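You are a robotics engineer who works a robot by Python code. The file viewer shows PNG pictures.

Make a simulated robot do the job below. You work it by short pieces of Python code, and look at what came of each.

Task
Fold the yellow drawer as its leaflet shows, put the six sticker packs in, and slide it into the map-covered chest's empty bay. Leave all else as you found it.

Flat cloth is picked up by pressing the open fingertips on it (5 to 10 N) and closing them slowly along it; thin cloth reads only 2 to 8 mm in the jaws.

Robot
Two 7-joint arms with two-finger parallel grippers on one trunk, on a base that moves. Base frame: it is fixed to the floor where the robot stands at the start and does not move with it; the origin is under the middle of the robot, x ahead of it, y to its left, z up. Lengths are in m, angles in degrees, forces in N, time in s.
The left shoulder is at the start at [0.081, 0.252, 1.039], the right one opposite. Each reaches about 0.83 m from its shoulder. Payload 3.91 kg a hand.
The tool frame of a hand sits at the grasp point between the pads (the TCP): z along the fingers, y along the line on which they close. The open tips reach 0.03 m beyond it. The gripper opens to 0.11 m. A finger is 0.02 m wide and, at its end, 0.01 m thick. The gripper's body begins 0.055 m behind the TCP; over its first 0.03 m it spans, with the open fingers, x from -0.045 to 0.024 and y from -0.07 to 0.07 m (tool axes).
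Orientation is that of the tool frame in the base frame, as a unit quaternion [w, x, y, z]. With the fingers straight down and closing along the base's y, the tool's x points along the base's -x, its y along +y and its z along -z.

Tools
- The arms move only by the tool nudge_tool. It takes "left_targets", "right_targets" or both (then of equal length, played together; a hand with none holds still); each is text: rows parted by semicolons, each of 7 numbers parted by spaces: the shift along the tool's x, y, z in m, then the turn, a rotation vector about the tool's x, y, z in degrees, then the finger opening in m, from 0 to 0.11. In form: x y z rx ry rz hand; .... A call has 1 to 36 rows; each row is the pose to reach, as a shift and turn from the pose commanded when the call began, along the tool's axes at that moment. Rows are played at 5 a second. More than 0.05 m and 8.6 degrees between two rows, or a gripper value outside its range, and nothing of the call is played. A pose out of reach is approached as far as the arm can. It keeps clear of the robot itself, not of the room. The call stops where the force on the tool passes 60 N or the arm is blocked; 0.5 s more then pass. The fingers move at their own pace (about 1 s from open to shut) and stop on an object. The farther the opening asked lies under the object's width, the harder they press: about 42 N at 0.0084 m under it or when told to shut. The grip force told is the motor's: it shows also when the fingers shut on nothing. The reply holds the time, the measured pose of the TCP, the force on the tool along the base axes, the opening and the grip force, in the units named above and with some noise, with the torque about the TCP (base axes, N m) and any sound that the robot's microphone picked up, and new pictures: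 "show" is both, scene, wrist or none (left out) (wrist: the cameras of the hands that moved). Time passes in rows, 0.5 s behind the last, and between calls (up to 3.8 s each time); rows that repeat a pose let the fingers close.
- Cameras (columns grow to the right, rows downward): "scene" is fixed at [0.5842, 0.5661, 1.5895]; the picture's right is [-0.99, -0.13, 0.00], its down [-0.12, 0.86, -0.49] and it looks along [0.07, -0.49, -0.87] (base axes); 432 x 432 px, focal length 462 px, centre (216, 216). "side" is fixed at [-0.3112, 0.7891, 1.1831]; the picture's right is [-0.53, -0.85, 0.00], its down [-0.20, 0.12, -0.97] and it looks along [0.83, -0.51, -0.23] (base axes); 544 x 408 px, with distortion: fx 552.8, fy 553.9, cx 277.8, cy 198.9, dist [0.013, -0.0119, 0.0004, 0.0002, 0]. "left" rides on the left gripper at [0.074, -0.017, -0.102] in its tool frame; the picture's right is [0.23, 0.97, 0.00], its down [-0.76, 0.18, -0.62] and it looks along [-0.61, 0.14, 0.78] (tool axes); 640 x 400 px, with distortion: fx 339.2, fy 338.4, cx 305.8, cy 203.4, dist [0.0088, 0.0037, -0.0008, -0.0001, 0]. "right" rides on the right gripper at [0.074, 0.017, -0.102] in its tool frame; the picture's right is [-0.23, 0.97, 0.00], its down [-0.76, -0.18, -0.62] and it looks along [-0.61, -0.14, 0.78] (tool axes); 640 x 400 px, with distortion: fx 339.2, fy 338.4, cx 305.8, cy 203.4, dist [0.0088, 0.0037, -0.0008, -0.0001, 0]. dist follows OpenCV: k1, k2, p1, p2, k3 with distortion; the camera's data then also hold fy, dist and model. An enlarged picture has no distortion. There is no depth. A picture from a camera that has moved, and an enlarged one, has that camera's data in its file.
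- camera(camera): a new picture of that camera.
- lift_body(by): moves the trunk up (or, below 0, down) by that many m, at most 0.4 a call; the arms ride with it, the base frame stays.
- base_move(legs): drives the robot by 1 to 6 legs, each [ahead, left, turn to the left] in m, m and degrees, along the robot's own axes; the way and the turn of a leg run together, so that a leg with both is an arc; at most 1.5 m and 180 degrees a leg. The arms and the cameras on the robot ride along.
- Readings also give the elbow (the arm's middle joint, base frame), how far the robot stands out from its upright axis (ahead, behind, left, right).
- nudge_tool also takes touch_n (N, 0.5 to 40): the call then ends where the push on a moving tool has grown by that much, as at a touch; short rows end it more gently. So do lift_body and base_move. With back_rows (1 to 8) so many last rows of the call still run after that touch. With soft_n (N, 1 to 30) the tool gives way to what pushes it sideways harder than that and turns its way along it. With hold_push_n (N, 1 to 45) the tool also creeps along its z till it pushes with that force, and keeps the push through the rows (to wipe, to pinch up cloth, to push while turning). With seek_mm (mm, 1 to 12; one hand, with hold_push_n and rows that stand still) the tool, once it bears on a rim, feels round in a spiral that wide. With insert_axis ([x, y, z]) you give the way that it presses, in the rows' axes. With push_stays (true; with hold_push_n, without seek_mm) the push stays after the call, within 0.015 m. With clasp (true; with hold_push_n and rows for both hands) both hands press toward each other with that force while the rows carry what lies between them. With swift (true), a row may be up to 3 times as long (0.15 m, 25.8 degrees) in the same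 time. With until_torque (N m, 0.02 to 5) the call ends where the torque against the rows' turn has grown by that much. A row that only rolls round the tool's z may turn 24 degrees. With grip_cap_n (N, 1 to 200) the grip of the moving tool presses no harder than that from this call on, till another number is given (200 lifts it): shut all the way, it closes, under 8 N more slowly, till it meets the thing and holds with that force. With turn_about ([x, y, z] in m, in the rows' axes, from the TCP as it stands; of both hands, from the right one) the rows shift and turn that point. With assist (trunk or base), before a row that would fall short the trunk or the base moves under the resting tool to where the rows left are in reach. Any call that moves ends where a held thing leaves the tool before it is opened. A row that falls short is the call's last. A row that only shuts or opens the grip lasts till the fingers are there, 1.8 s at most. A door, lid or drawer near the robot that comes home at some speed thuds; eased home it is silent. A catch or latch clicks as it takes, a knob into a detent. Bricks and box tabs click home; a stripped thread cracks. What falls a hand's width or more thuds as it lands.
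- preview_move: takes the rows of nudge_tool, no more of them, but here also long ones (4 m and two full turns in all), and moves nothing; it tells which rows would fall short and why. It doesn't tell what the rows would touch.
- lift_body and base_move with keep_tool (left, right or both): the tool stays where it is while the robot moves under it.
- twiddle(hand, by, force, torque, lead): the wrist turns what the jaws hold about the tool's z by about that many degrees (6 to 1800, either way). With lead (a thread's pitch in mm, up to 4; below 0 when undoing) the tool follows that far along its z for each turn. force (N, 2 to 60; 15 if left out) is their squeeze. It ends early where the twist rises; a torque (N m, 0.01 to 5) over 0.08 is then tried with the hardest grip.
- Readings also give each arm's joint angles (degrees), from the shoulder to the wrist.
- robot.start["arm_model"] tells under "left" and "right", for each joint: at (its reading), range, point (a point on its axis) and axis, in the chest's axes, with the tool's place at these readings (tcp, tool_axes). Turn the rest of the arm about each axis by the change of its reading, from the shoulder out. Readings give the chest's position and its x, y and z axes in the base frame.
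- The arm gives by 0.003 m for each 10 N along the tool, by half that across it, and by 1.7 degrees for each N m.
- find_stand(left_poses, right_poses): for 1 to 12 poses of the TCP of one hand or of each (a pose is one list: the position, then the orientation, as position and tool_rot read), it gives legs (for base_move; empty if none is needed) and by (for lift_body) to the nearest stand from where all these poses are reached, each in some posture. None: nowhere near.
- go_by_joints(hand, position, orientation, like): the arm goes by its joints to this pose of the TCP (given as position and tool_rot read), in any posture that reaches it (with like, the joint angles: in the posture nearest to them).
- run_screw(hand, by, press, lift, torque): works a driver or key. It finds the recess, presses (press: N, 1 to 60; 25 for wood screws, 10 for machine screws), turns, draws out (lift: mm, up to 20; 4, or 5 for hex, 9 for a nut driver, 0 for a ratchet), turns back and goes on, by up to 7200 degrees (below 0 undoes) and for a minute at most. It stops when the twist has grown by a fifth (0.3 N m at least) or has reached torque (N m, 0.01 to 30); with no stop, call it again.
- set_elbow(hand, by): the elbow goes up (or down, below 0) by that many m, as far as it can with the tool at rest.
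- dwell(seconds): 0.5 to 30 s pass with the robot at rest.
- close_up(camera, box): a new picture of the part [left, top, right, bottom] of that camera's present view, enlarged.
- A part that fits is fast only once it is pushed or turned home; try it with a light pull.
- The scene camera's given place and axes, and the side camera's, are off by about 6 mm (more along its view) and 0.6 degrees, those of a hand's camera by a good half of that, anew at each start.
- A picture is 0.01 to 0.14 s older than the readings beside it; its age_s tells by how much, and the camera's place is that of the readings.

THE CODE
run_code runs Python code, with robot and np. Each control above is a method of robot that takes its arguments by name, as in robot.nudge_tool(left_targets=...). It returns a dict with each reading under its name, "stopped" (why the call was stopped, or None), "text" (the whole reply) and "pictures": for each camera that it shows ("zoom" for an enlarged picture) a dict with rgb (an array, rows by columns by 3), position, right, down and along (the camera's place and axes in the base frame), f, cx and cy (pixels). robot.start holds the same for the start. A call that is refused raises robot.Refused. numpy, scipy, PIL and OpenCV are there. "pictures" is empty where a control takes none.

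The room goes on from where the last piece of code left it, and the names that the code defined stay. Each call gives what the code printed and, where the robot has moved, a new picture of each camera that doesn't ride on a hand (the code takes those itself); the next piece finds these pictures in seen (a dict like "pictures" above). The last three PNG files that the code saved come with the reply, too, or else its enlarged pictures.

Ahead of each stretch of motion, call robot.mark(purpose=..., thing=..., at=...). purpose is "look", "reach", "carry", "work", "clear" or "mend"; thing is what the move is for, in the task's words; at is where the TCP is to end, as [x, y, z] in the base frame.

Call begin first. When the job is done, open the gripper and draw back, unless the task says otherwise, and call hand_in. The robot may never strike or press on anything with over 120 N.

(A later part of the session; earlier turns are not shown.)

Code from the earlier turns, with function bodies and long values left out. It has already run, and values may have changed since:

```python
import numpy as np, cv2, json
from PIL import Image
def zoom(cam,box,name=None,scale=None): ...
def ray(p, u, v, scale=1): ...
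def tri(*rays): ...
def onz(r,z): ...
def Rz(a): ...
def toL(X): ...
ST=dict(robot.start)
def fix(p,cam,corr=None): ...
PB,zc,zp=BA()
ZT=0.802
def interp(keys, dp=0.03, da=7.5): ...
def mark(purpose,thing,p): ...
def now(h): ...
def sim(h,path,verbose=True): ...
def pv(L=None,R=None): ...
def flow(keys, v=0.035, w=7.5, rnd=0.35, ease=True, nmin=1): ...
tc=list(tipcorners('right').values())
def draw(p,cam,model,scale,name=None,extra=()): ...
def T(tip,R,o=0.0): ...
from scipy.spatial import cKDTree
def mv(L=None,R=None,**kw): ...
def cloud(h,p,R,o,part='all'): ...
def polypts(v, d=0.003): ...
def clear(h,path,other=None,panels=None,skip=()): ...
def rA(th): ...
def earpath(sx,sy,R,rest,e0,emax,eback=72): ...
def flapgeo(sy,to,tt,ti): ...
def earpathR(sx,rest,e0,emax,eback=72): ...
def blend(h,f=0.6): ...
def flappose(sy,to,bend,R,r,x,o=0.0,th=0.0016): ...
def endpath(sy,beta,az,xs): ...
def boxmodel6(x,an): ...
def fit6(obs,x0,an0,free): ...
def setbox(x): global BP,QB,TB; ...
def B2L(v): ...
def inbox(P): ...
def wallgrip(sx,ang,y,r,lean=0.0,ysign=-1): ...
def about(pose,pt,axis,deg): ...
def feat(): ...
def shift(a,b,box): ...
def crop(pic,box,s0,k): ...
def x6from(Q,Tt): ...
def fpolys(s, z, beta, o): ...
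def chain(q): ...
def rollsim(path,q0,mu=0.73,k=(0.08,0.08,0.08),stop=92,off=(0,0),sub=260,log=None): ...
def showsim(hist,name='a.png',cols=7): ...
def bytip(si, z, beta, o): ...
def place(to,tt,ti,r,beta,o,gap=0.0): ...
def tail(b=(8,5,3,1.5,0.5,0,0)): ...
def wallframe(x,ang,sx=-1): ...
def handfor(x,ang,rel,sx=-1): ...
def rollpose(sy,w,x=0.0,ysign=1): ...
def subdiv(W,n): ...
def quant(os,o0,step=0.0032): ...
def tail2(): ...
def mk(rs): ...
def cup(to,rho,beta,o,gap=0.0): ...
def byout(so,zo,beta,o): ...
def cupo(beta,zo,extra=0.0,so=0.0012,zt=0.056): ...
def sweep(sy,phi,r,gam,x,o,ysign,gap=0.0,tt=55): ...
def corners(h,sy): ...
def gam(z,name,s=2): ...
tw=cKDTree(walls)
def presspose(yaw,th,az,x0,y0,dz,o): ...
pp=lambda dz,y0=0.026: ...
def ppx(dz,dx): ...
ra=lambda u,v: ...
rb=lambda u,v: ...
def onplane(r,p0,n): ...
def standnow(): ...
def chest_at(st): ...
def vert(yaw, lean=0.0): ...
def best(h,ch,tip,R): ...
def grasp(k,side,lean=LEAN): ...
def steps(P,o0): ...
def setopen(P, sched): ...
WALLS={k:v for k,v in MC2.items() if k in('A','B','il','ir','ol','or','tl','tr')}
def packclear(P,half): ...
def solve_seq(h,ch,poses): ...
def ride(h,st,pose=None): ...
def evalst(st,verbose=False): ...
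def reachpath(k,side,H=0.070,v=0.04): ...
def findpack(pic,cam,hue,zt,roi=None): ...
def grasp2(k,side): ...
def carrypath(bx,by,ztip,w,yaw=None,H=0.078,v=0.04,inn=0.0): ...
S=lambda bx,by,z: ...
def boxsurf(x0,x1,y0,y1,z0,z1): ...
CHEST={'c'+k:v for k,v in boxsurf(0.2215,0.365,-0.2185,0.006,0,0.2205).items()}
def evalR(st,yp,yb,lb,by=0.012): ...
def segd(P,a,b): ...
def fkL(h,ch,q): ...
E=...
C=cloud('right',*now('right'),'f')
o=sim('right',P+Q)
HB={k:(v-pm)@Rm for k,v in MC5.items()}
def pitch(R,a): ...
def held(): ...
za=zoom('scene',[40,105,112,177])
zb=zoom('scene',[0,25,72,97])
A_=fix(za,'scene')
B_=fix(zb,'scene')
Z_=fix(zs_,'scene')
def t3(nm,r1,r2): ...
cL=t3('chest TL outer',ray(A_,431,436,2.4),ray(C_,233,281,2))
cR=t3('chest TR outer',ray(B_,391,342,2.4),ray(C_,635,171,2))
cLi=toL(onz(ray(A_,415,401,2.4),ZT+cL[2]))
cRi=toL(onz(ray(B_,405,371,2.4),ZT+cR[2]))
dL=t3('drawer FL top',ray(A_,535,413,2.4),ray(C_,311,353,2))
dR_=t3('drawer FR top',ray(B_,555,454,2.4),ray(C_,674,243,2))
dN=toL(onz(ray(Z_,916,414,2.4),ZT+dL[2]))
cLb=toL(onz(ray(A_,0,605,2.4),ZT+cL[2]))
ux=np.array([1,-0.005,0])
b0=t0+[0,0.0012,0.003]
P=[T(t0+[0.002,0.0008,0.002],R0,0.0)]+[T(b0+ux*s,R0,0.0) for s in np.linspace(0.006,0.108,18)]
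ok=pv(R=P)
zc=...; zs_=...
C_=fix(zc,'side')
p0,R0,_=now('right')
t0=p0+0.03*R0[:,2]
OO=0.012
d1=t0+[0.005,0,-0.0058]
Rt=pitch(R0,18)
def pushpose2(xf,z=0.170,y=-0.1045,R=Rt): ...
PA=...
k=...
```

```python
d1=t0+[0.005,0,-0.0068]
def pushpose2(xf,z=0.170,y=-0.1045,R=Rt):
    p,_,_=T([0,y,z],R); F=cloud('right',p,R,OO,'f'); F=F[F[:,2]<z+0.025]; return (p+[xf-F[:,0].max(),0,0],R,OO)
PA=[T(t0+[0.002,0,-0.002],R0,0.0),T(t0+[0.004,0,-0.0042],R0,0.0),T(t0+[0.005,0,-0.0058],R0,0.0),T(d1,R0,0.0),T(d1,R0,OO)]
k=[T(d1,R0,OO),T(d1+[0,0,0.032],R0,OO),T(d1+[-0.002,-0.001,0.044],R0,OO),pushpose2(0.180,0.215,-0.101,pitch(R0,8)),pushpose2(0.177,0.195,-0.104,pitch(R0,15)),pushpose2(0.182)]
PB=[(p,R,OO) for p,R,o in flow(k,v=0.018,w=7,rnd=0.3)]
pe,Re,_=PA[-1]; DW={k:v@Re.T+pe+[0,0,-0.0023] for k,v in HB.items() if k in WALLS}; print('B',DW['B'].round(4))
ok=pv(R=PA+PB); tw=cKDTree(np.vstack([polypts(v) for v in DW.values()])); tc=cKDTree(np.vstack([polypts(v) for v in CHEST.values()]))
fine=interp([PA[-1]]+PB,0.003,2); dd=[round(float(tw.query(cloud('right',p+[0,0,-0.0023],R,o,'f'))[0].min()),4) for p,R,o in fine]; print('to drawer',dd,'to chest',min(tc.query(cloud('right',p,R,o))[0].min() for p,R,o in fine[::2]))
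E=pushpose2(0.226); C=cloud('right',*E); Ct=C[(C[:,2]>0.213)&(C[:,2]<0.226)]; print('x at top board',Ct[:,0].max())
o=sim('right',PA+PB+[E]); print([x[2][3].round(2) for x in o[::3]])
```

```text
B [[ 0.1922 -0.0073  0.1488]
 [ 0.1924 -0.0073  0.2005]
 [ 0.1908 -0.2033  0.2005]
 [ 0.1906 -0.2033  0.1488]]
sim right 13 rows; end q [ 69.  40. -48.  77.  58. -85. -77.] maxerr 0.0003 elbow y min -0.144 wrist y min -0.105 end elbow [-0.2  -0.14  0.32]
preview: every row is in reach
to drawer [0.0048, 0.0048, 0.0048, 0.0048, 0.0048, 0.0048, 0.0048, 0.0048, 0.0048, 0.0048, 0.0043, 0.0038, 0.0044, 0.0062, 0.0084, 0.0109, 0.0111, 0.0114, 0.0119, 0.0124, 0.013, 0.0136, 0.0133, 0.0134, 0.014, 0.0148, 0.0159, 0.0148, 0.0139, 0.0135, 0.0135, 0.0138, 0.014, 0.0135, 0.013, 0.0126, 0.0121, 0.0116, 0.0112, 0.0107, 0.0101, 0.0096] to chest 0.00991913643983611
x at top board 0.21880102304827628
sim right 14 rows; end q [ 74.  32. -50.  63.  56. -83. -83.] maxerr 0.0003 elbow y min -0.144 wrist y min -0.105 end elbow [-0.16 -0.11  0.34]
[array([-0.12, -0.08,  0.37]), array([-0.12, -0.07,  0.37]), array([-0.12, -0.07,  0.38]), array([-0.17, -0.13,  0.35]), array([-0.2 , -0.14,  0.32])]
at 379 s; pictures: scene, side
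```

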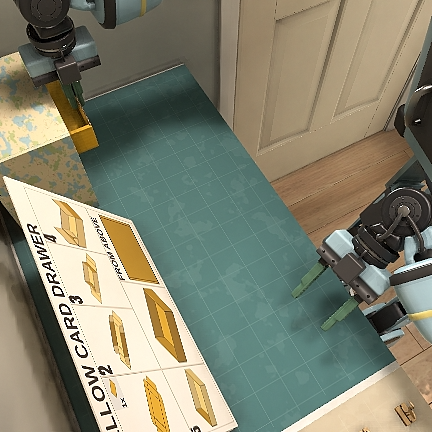

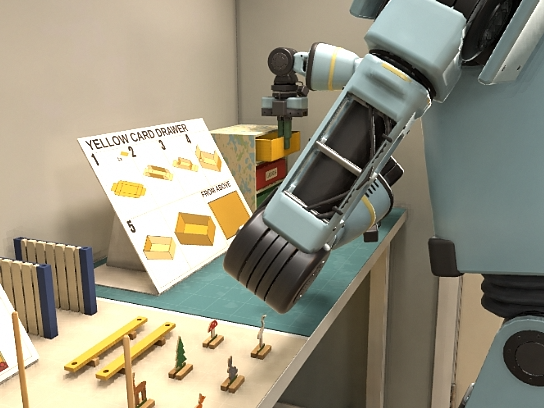

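```python
Rt=pitch(R0,25)
k=[T(d1,R0,OO),T(d1+[0,0,0.032],R0,OO),T(d1+[-0.002,-0.001,0.044],R0,OO),pushpose2(0.179,0.216,-0.101,pitch(R0,9)),pushpose2(0.176,0.196,-0.104,pitch(R0,18)),pushpose2(0.181,0.173,-0.1045,Rt)]
PB=[(p,R,OO) for p,R,o in flow(k,v=0.018,w=7,rnd=0.3)]
ok=pv(R=PA+PB); fine=interp([PA[-1]]+PB,0.003,2); dd=[round(float(tw.query(cloud('right',p+[0,0,-0.0023],R,o))[0].min()),4) for p,R,o in fine]; print(min(dd),dd[-20:])
if ok and min(dd)>0.003:
    mark('carry',"the yellow drawer, set down in the bay",PA[-1][0]); r=mv(R=PA)
    zc=zoom('side',[235,112,326,180]); gam(zc,'z0.png',2.0)
    if r['stopped'] is None and abs(ST['right_contact_force'][2])<4:
        mark('reach',"the yellow drawer's front",PB[-1][0]); r=mv(R=PB)
        zs_=zoom('scene',[0,30,160,190]); draw(zs_,'scene',{},2.4,'z1.png')
        zc=zoom('side',[235,112,326,180]); gam(zc,'z2.png',2.0)
```

```text
sim right 13 rows; end q [ 65.  44. -46.  84.  56. -79. -75.] maxerr 0.0003 elbow y min -0.156 wrist y min -0.105 end elbow [-0.23 -0.16  0.32]
preview: every row is in reach
0.0037 [0.0144, 0.0148, 0.0155, 0.0166, 0.0178, 0.0166, 0.0157, 0.0151, 0.0148, 0.0148, 0.0151, 0.0146, 0.0141, 0.0137, 0.0132, 0.0127, 0.0122, 0.0117, 0.0112, 0.0107]
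right off by [-1.1 -0.2 -1.2] mm 0.4 deg
t 380.6 stopped: None
right tcp [ 0.1894 -0.0965  0.2   ] tip [ 0.1895 -0.0966  0.17  ] z [ 0.004 -0.004 -1.   ] y [-1.     0.012 -0.005] 
    F [0.9 0.2 0.1] T [0.02 0.01 0.  ] open 0.0122 grip 0.1 elbow [-0.117 -0.075  0.369] q [82.9, 23.4, -54.5, 44.0, 58.3, -96.6, -88.8]
  | right joints allow a turn about the tool's z of: [270.0, -80.0]
right off by [-1.5  0.8 -1.2] mm 0.41 deg
t 382.8 stopped: None
right tcp [ 0.1522 -0.1037  0.199 ] tip [ 0.165  -0.1039  0.1718] z [ 0.425 -0.005 -0.905] y [-0.905  0.013 -0.425] 
    F [0.2 1.1 0. ] T [-0.    0.01  0.03] open 0.0122 grip 0.0 elbow [-0.228 -0.158  0.317] q [65.2, 44.3, -47.1, 85.1, 56.7, -78.6, -74.0]
  | right joints allow a turn about the tool's z of: [310.0, -100.0]
at 383 s; pictures: scene, side, z0.png, z1.png, z2.png
```

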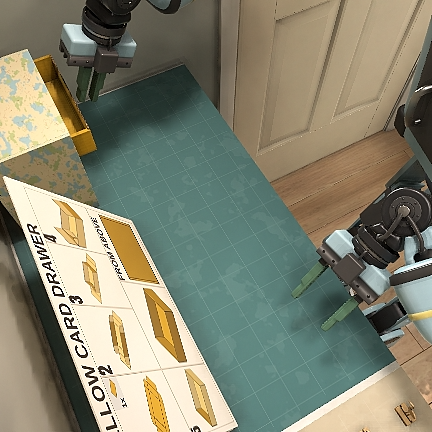

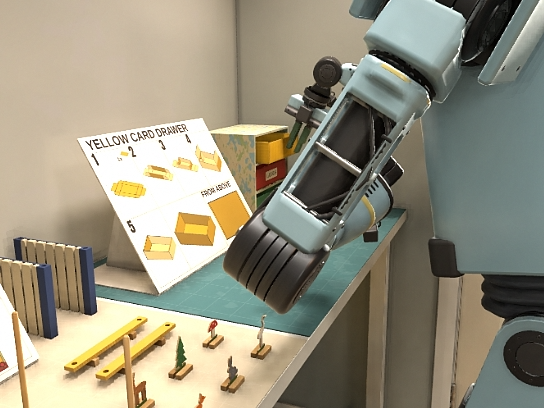

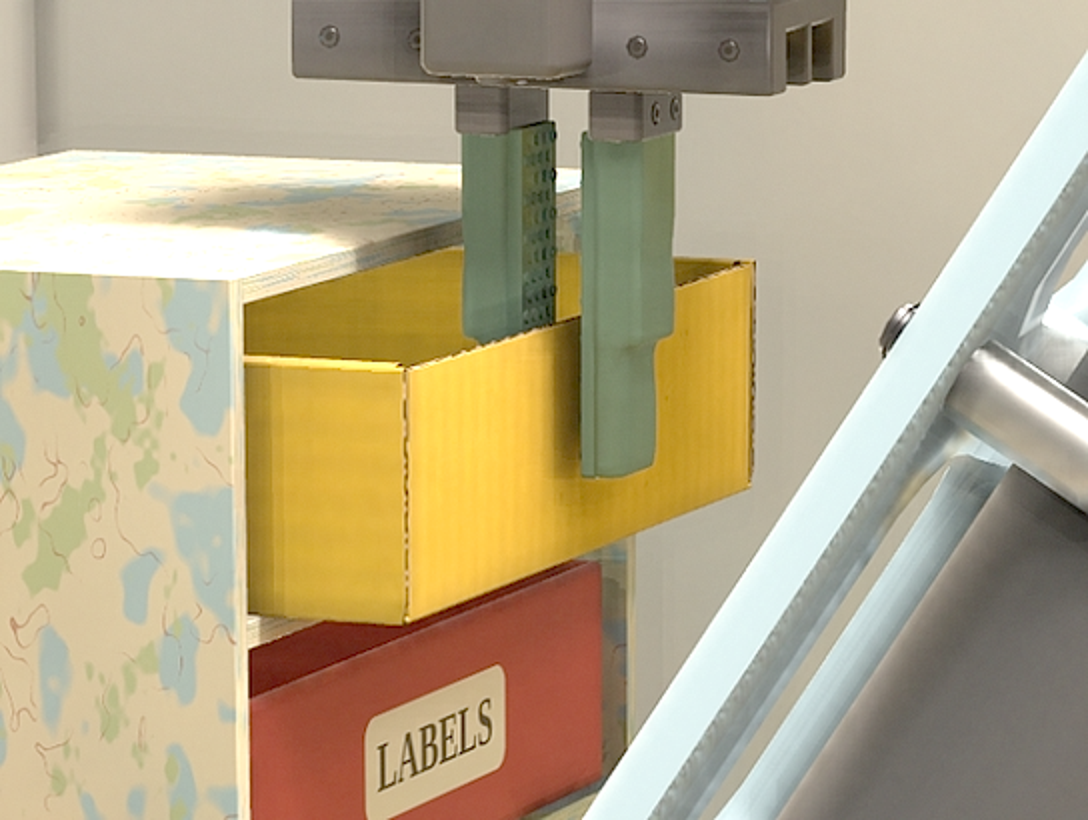

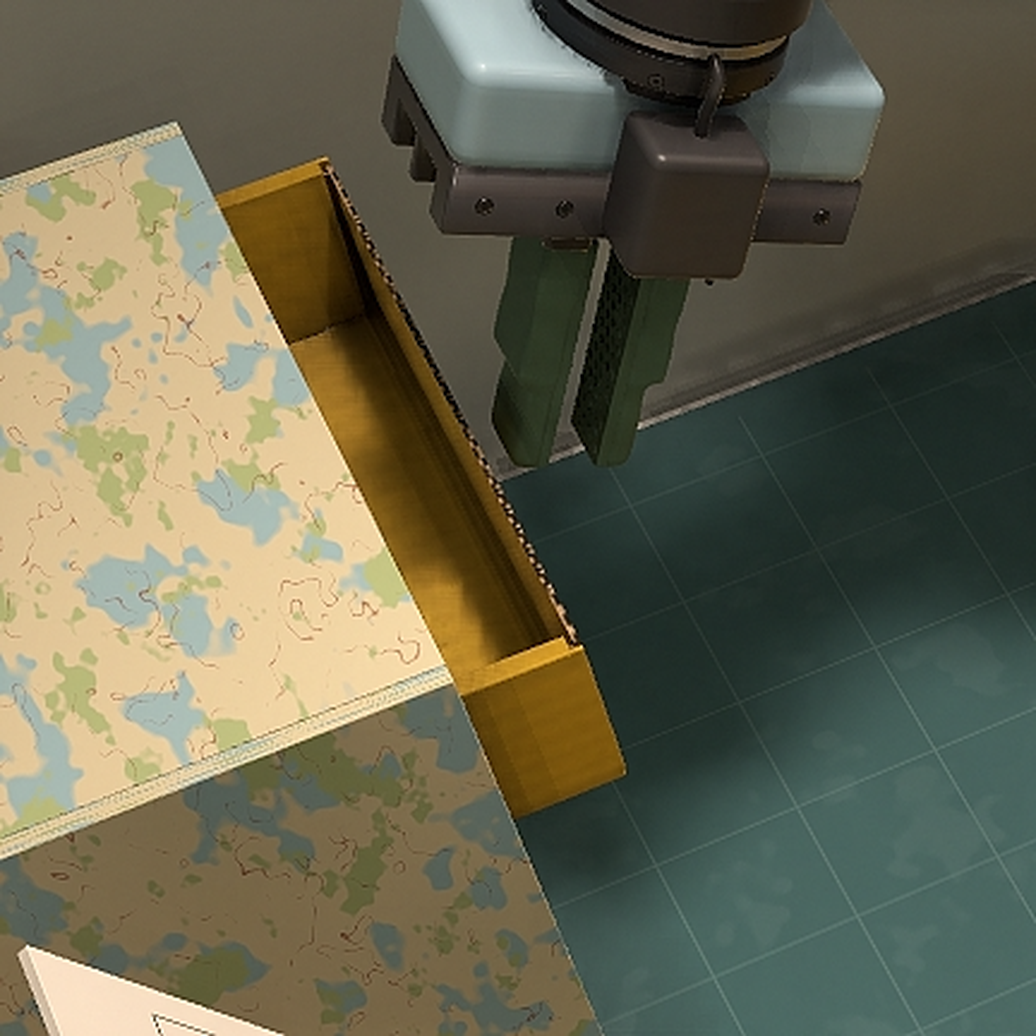

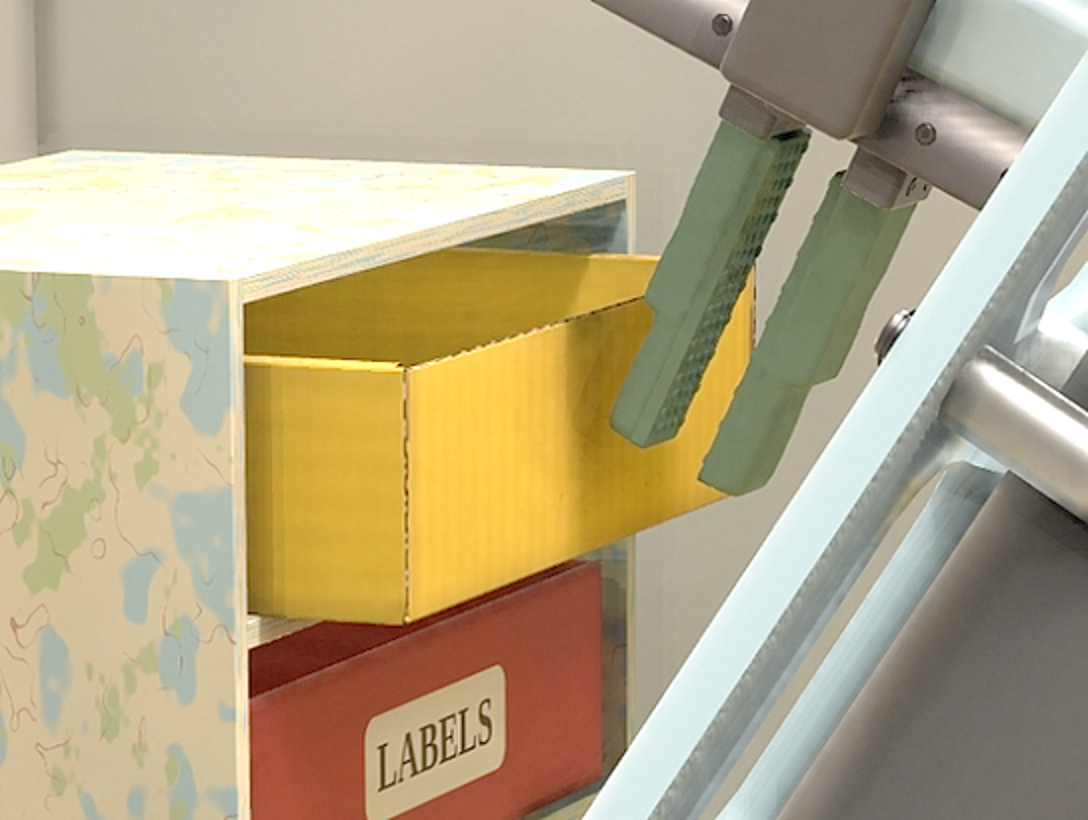

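```python
xs=[0.185,0.189,0.193,0.198,0.203,0.208,0.212,0.216,0.219,0.221,0.2225,0.2237,0.2247,0.2255]
P=[pushpose2(x,0.171,-0.1045+0.006*min(1,(i+1)/2),Rt) for i,x in enumerate(xs)]
C=cloud('right',*P[-1]); Ct=C[(C[:,2]>0.213)&(C[:,2]<0.226)]; print('x at top board',Ct[:,0].max())
mark('work',"the yellow drawer, pushed home in the bay",P[-1][0]); r=mv(R=P,touch_n=3.5)
zs_=zoom('scene',[0,30,160,190]); draw(zs_,'scene',{},2.4,'z1.png')
zc=zoom('side',[235,112,326,180]); gam(zc,'z2.png',2.0)
dR=robot.camera(camera='right')['pictures']['right']; draw(dR,'right',{},1.6,'z0.png')
```

```text
x at top board 0.21368271257862317
right off by [-1.9  1.3 -1.2] mm 0.41 deg
t 386.0 stopped: None
right tcp [ 0.1963 -0.0972  0.197 ] tip [ 0.2091 -0.0974  0.1698] z [ 0.425 -0.005 -0.905] y [-0.905  0.013 -0.425] 
    F [-1.3 -0.2  0. ] T [-0.01  0.01 -0.02] open 0.0122 grip 0.0 elbow [-0.187 -0.132  0.321] q [70.1, 36.5, -48.7, 72.5, 55.0, -77.2, -78.3]
  | right joints allow a turn about the tool's z of: [310.0, -100.0]
at 386 s; pictures: scene, side, z1.png, z2.png, z0.png
```

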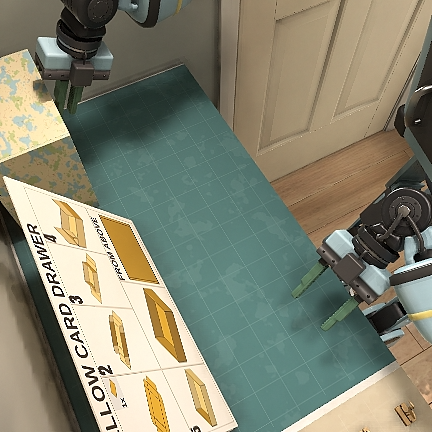

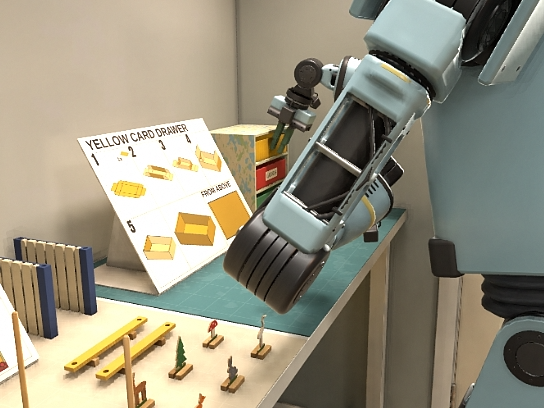

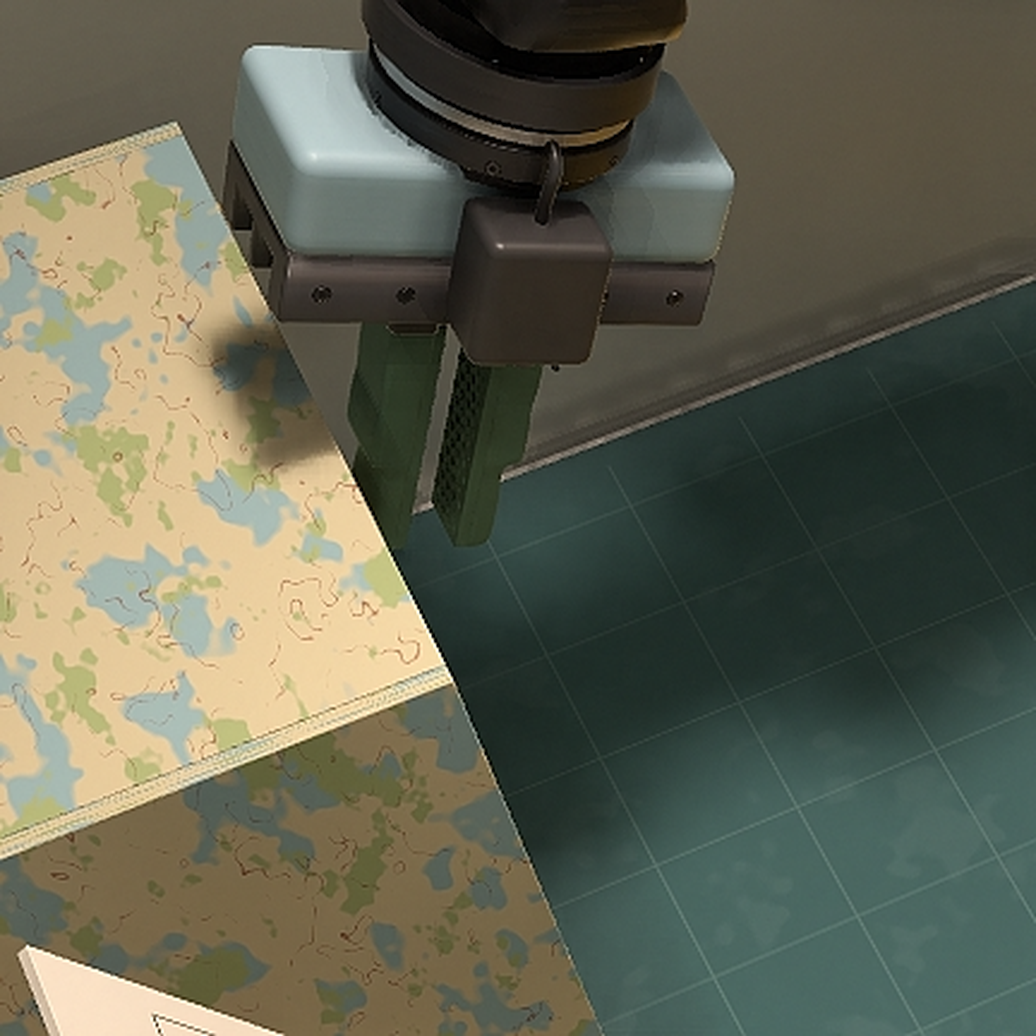

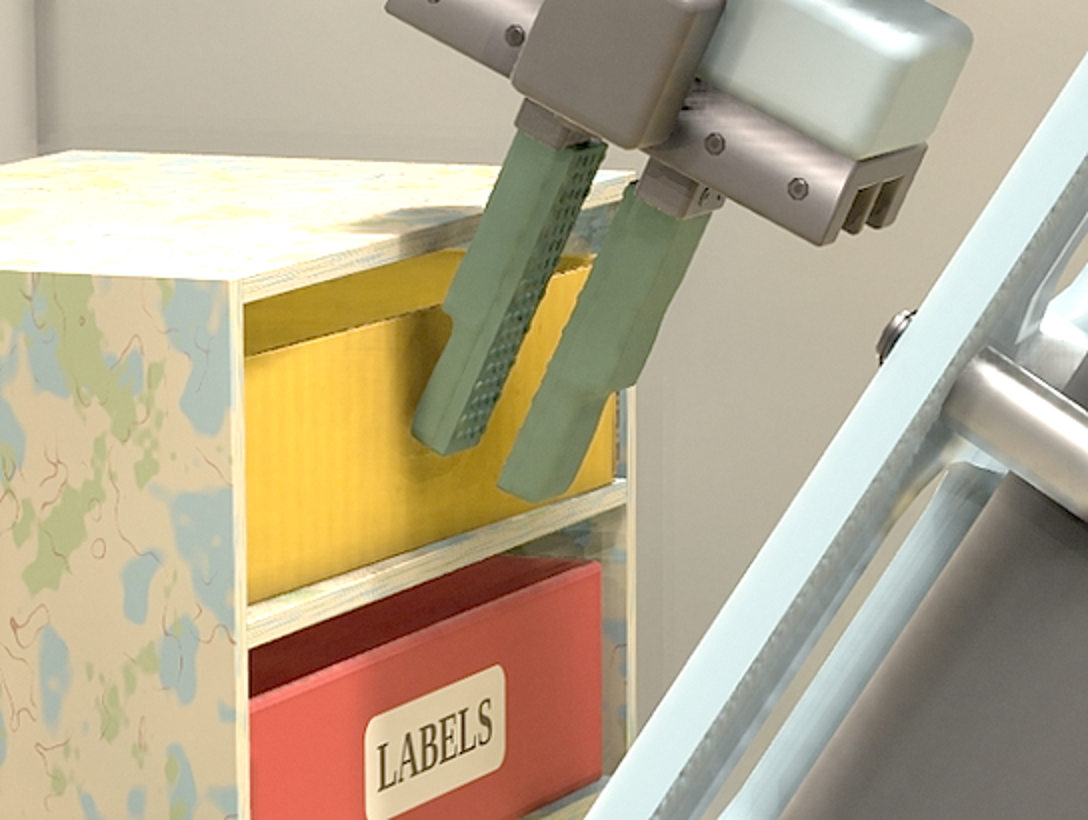

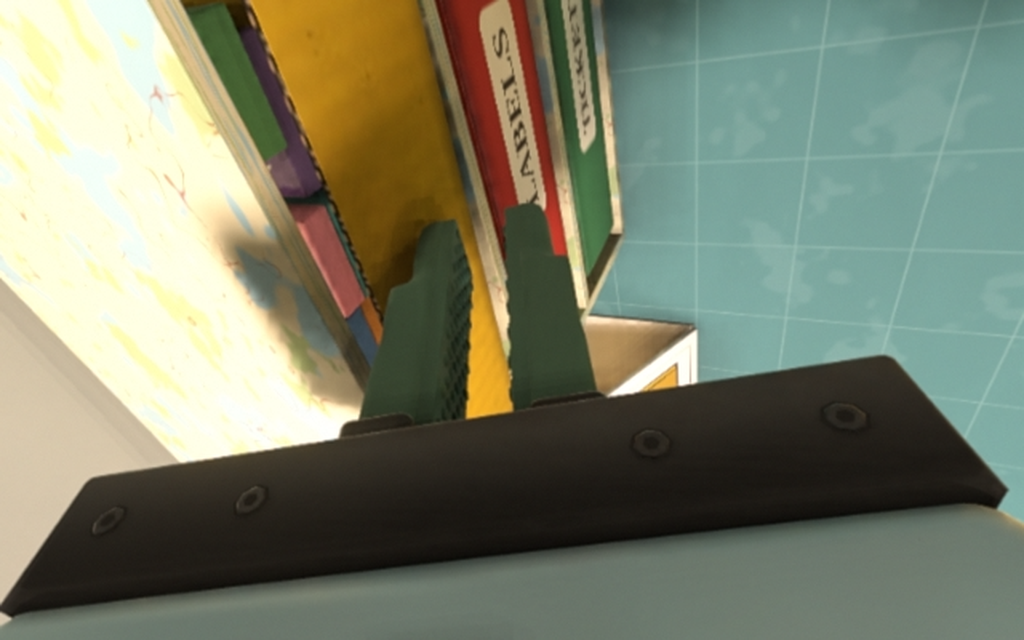

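```python
C_=fix(zc,'side')
for nm,uv in dict(left=(250,603),mid=(430,543),right=(609,483),shelfL=(250,625),shelfR=(626,484)).items():
    X=toL(onz(ray(C_,*uv,2),ZT+0.1484)); print(nm,X.round(4),'recess',round(X[0]-(0.2225+(X[1]-0.0067)*0.0053),4))
X=onplane(ray(C_,613,440,2),np.array([0,-0.2075,0]),np.array([0,1,0])); print('right corner',X.round(4))
```

```text
left [ 0.2327 -0.0223  0.1484] recess 0.0103
mid [ 0.2282 -0.1097  0.1484] recess 0.0063
right [ 0.2234 -0.2071  0.1484] recess 0.0021
shelfL [0.2215 0.0025 0.1484] recess -0.001
shelfR [ 0.2191 -0.2071  0.1484] recess -0.0022
right corner [ 0.2226 -0.2075  0.1586]
at 386 s; pictures: none, as the robot has not moved
```

```python
p0,R0,_=now('right'); t0=p0+0.03*R0[:,2]
k=[now('right'),T(t0+[-0.025,0.003,0],R0),T([0.11,-0.03,0.13],Rz(-15)@R0)]
P=flow(k,v=0.028,rnd=0.4); P=setopen(P,[(0,OO),(2,0.06)])
ok=pv(R=P); c_=clear('right',P[1:],panels=CHEST); o=sim('right',P,False); print([x[2][3].round(2) for x in o])
if ok and min(x[2][3][1] for x in o)>-0.165:
    mark('clear','the yellow drawer',P[-1][0]); r=mv(R=P)
    zc=zoom('side',[200,112,330,210]); gam(zc,'z2.png',2.0)
    dR=robot.camera(camera='right')['pictures']['right']; draw(dR,'right',{},1.6,'z0.png')
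    s_=robot.camera(camera='scene')['pictures']['scene']; s0=robot.start['pictures']['scene']
    d_=robot.camera(camera='side')['pictures']['side']; d0=robot.start['pictures']['side']
    top=np.hstack([np.pad(s0['rgb'],((0,0),(0,112),(0,0))),np.pad(s_['rgb'],((0,0),(0,112),(0,0)))]); Image.fromarray(np.vstack([top,np.hstack([d0['rgb'],d_['rgb']])])).resize((1414,1092),Image.LANCZOS).save('z1.png')
```

```text
sim right 6 rows; end q [ 56.  44. -50. 104.  43. -85. -42.] maxerr 0.0003 elbow y min -0.151 wrist y min -0.097 end elbow [-0.25 -0.15  0.28]
preview: every row is in reach
clearance {'table': 0.113, 'wall': 0.07, 'cf': 0.001, 'ct': 0.014}
[array([-0.2 , -0.14,  0.32]), array([-0.22, -0.15,  0.31]), array([-0.23, -0.15,  0.3 ]), array([-0.24, -0.15,  0.29]), array([-0.25, -0.15,  0.28]), array([-0.25, -0.15,  0.28])]
right off by [-1.2 -0.7 -2.4] mm 0.16 deg
t 387.8 stopped: None
right tcp [ 0.0966 -0.0274  0.1548] tip [ 0.1089 -0.0306  0.1276] z [ 0.409 -0.107 -0.906] y [-0.873  0.244 -0.422] 
    F [-0.6 -0.5 -0.2] T [ 0.01 -0.04  0.02] open 0.0604 grip 0.1 elbow [-0.249 -0.15   0.279] q [55.3, 43.5, -49.5, 104.1, 42.4, -85.0, -42.5]
  | right joints allow a turn about the tool's z of: [260.0, -140.0]
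at 388 s; pictures: scene, side, z2.png, z0.png, z1.png
```

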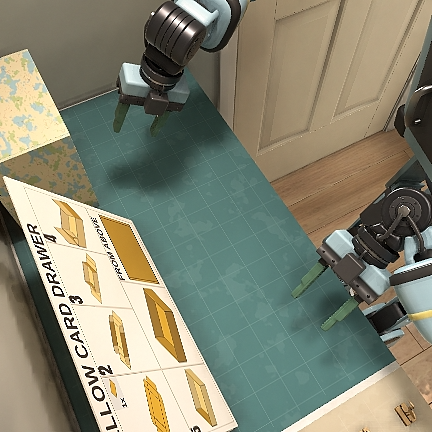

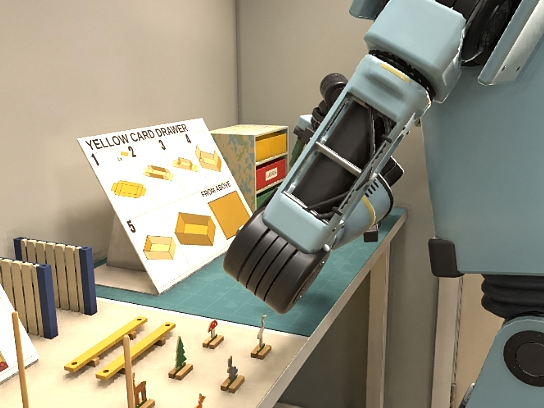

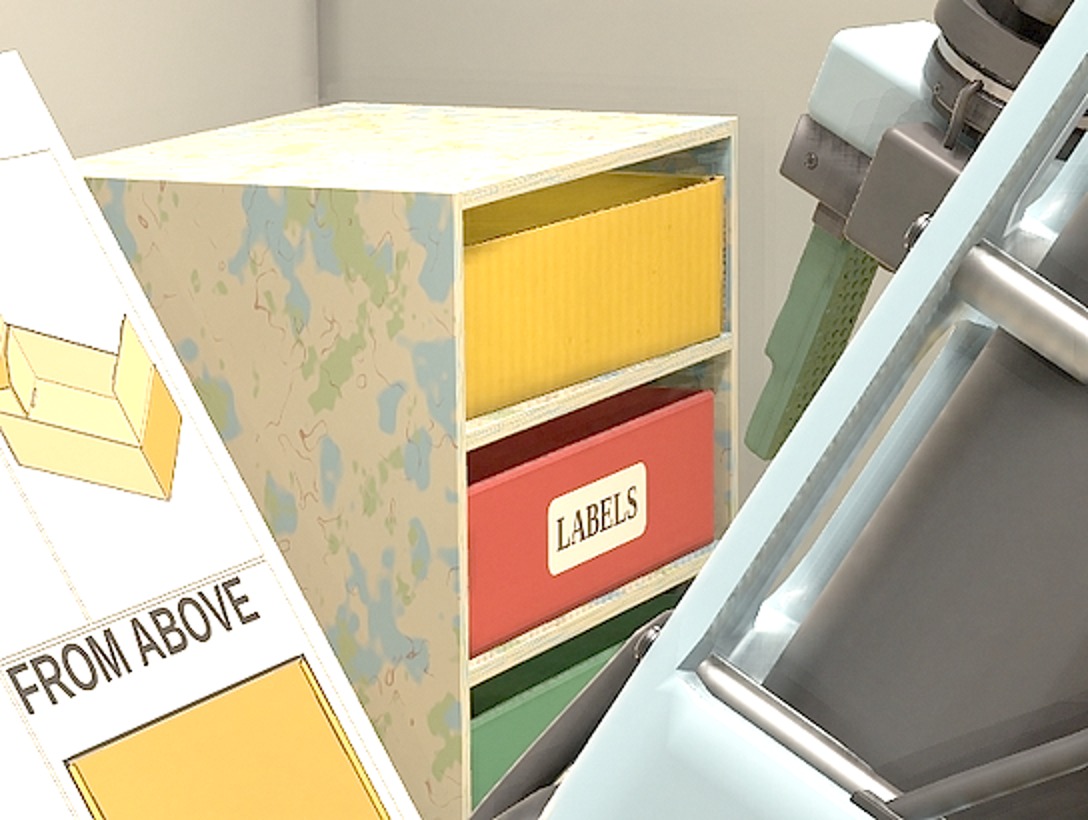

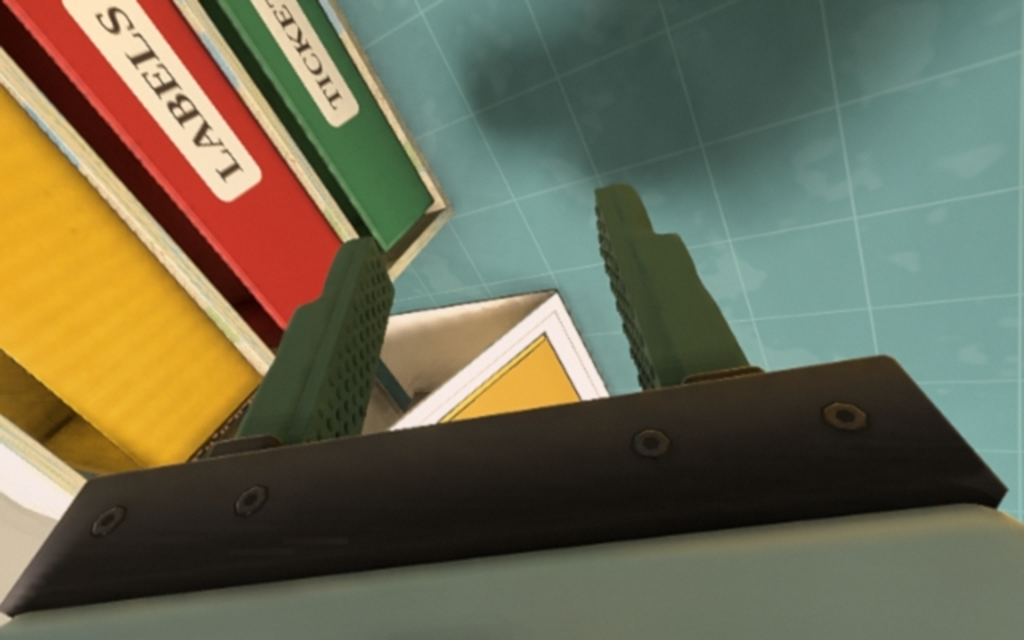

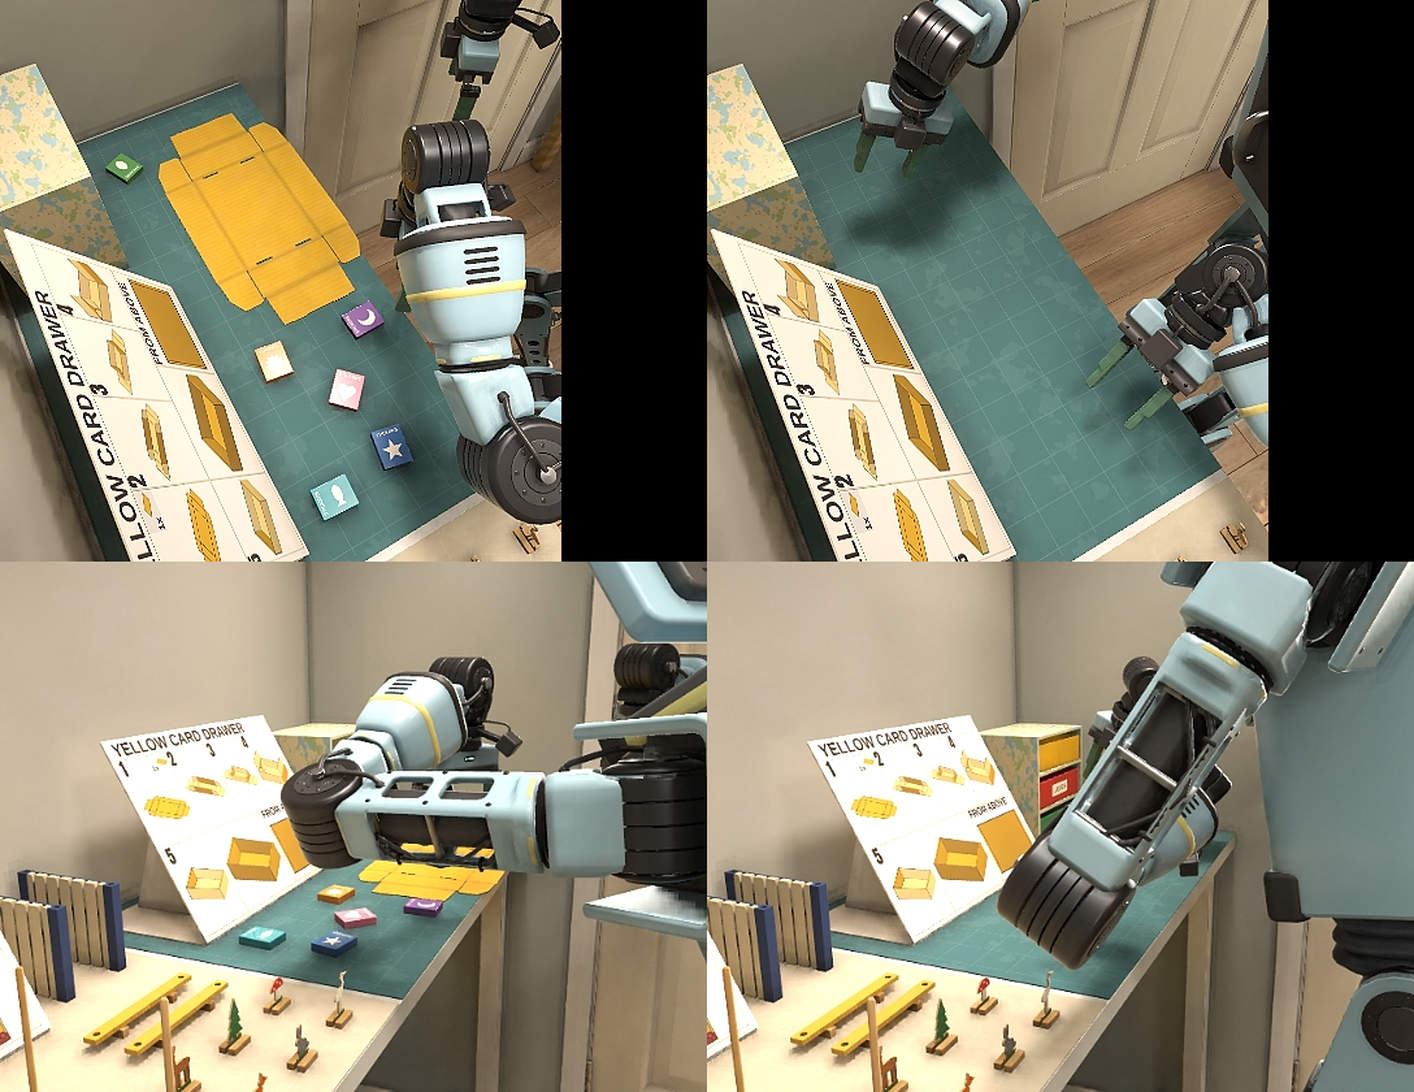

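Request:
hand_in()

```text
Handed in.
```

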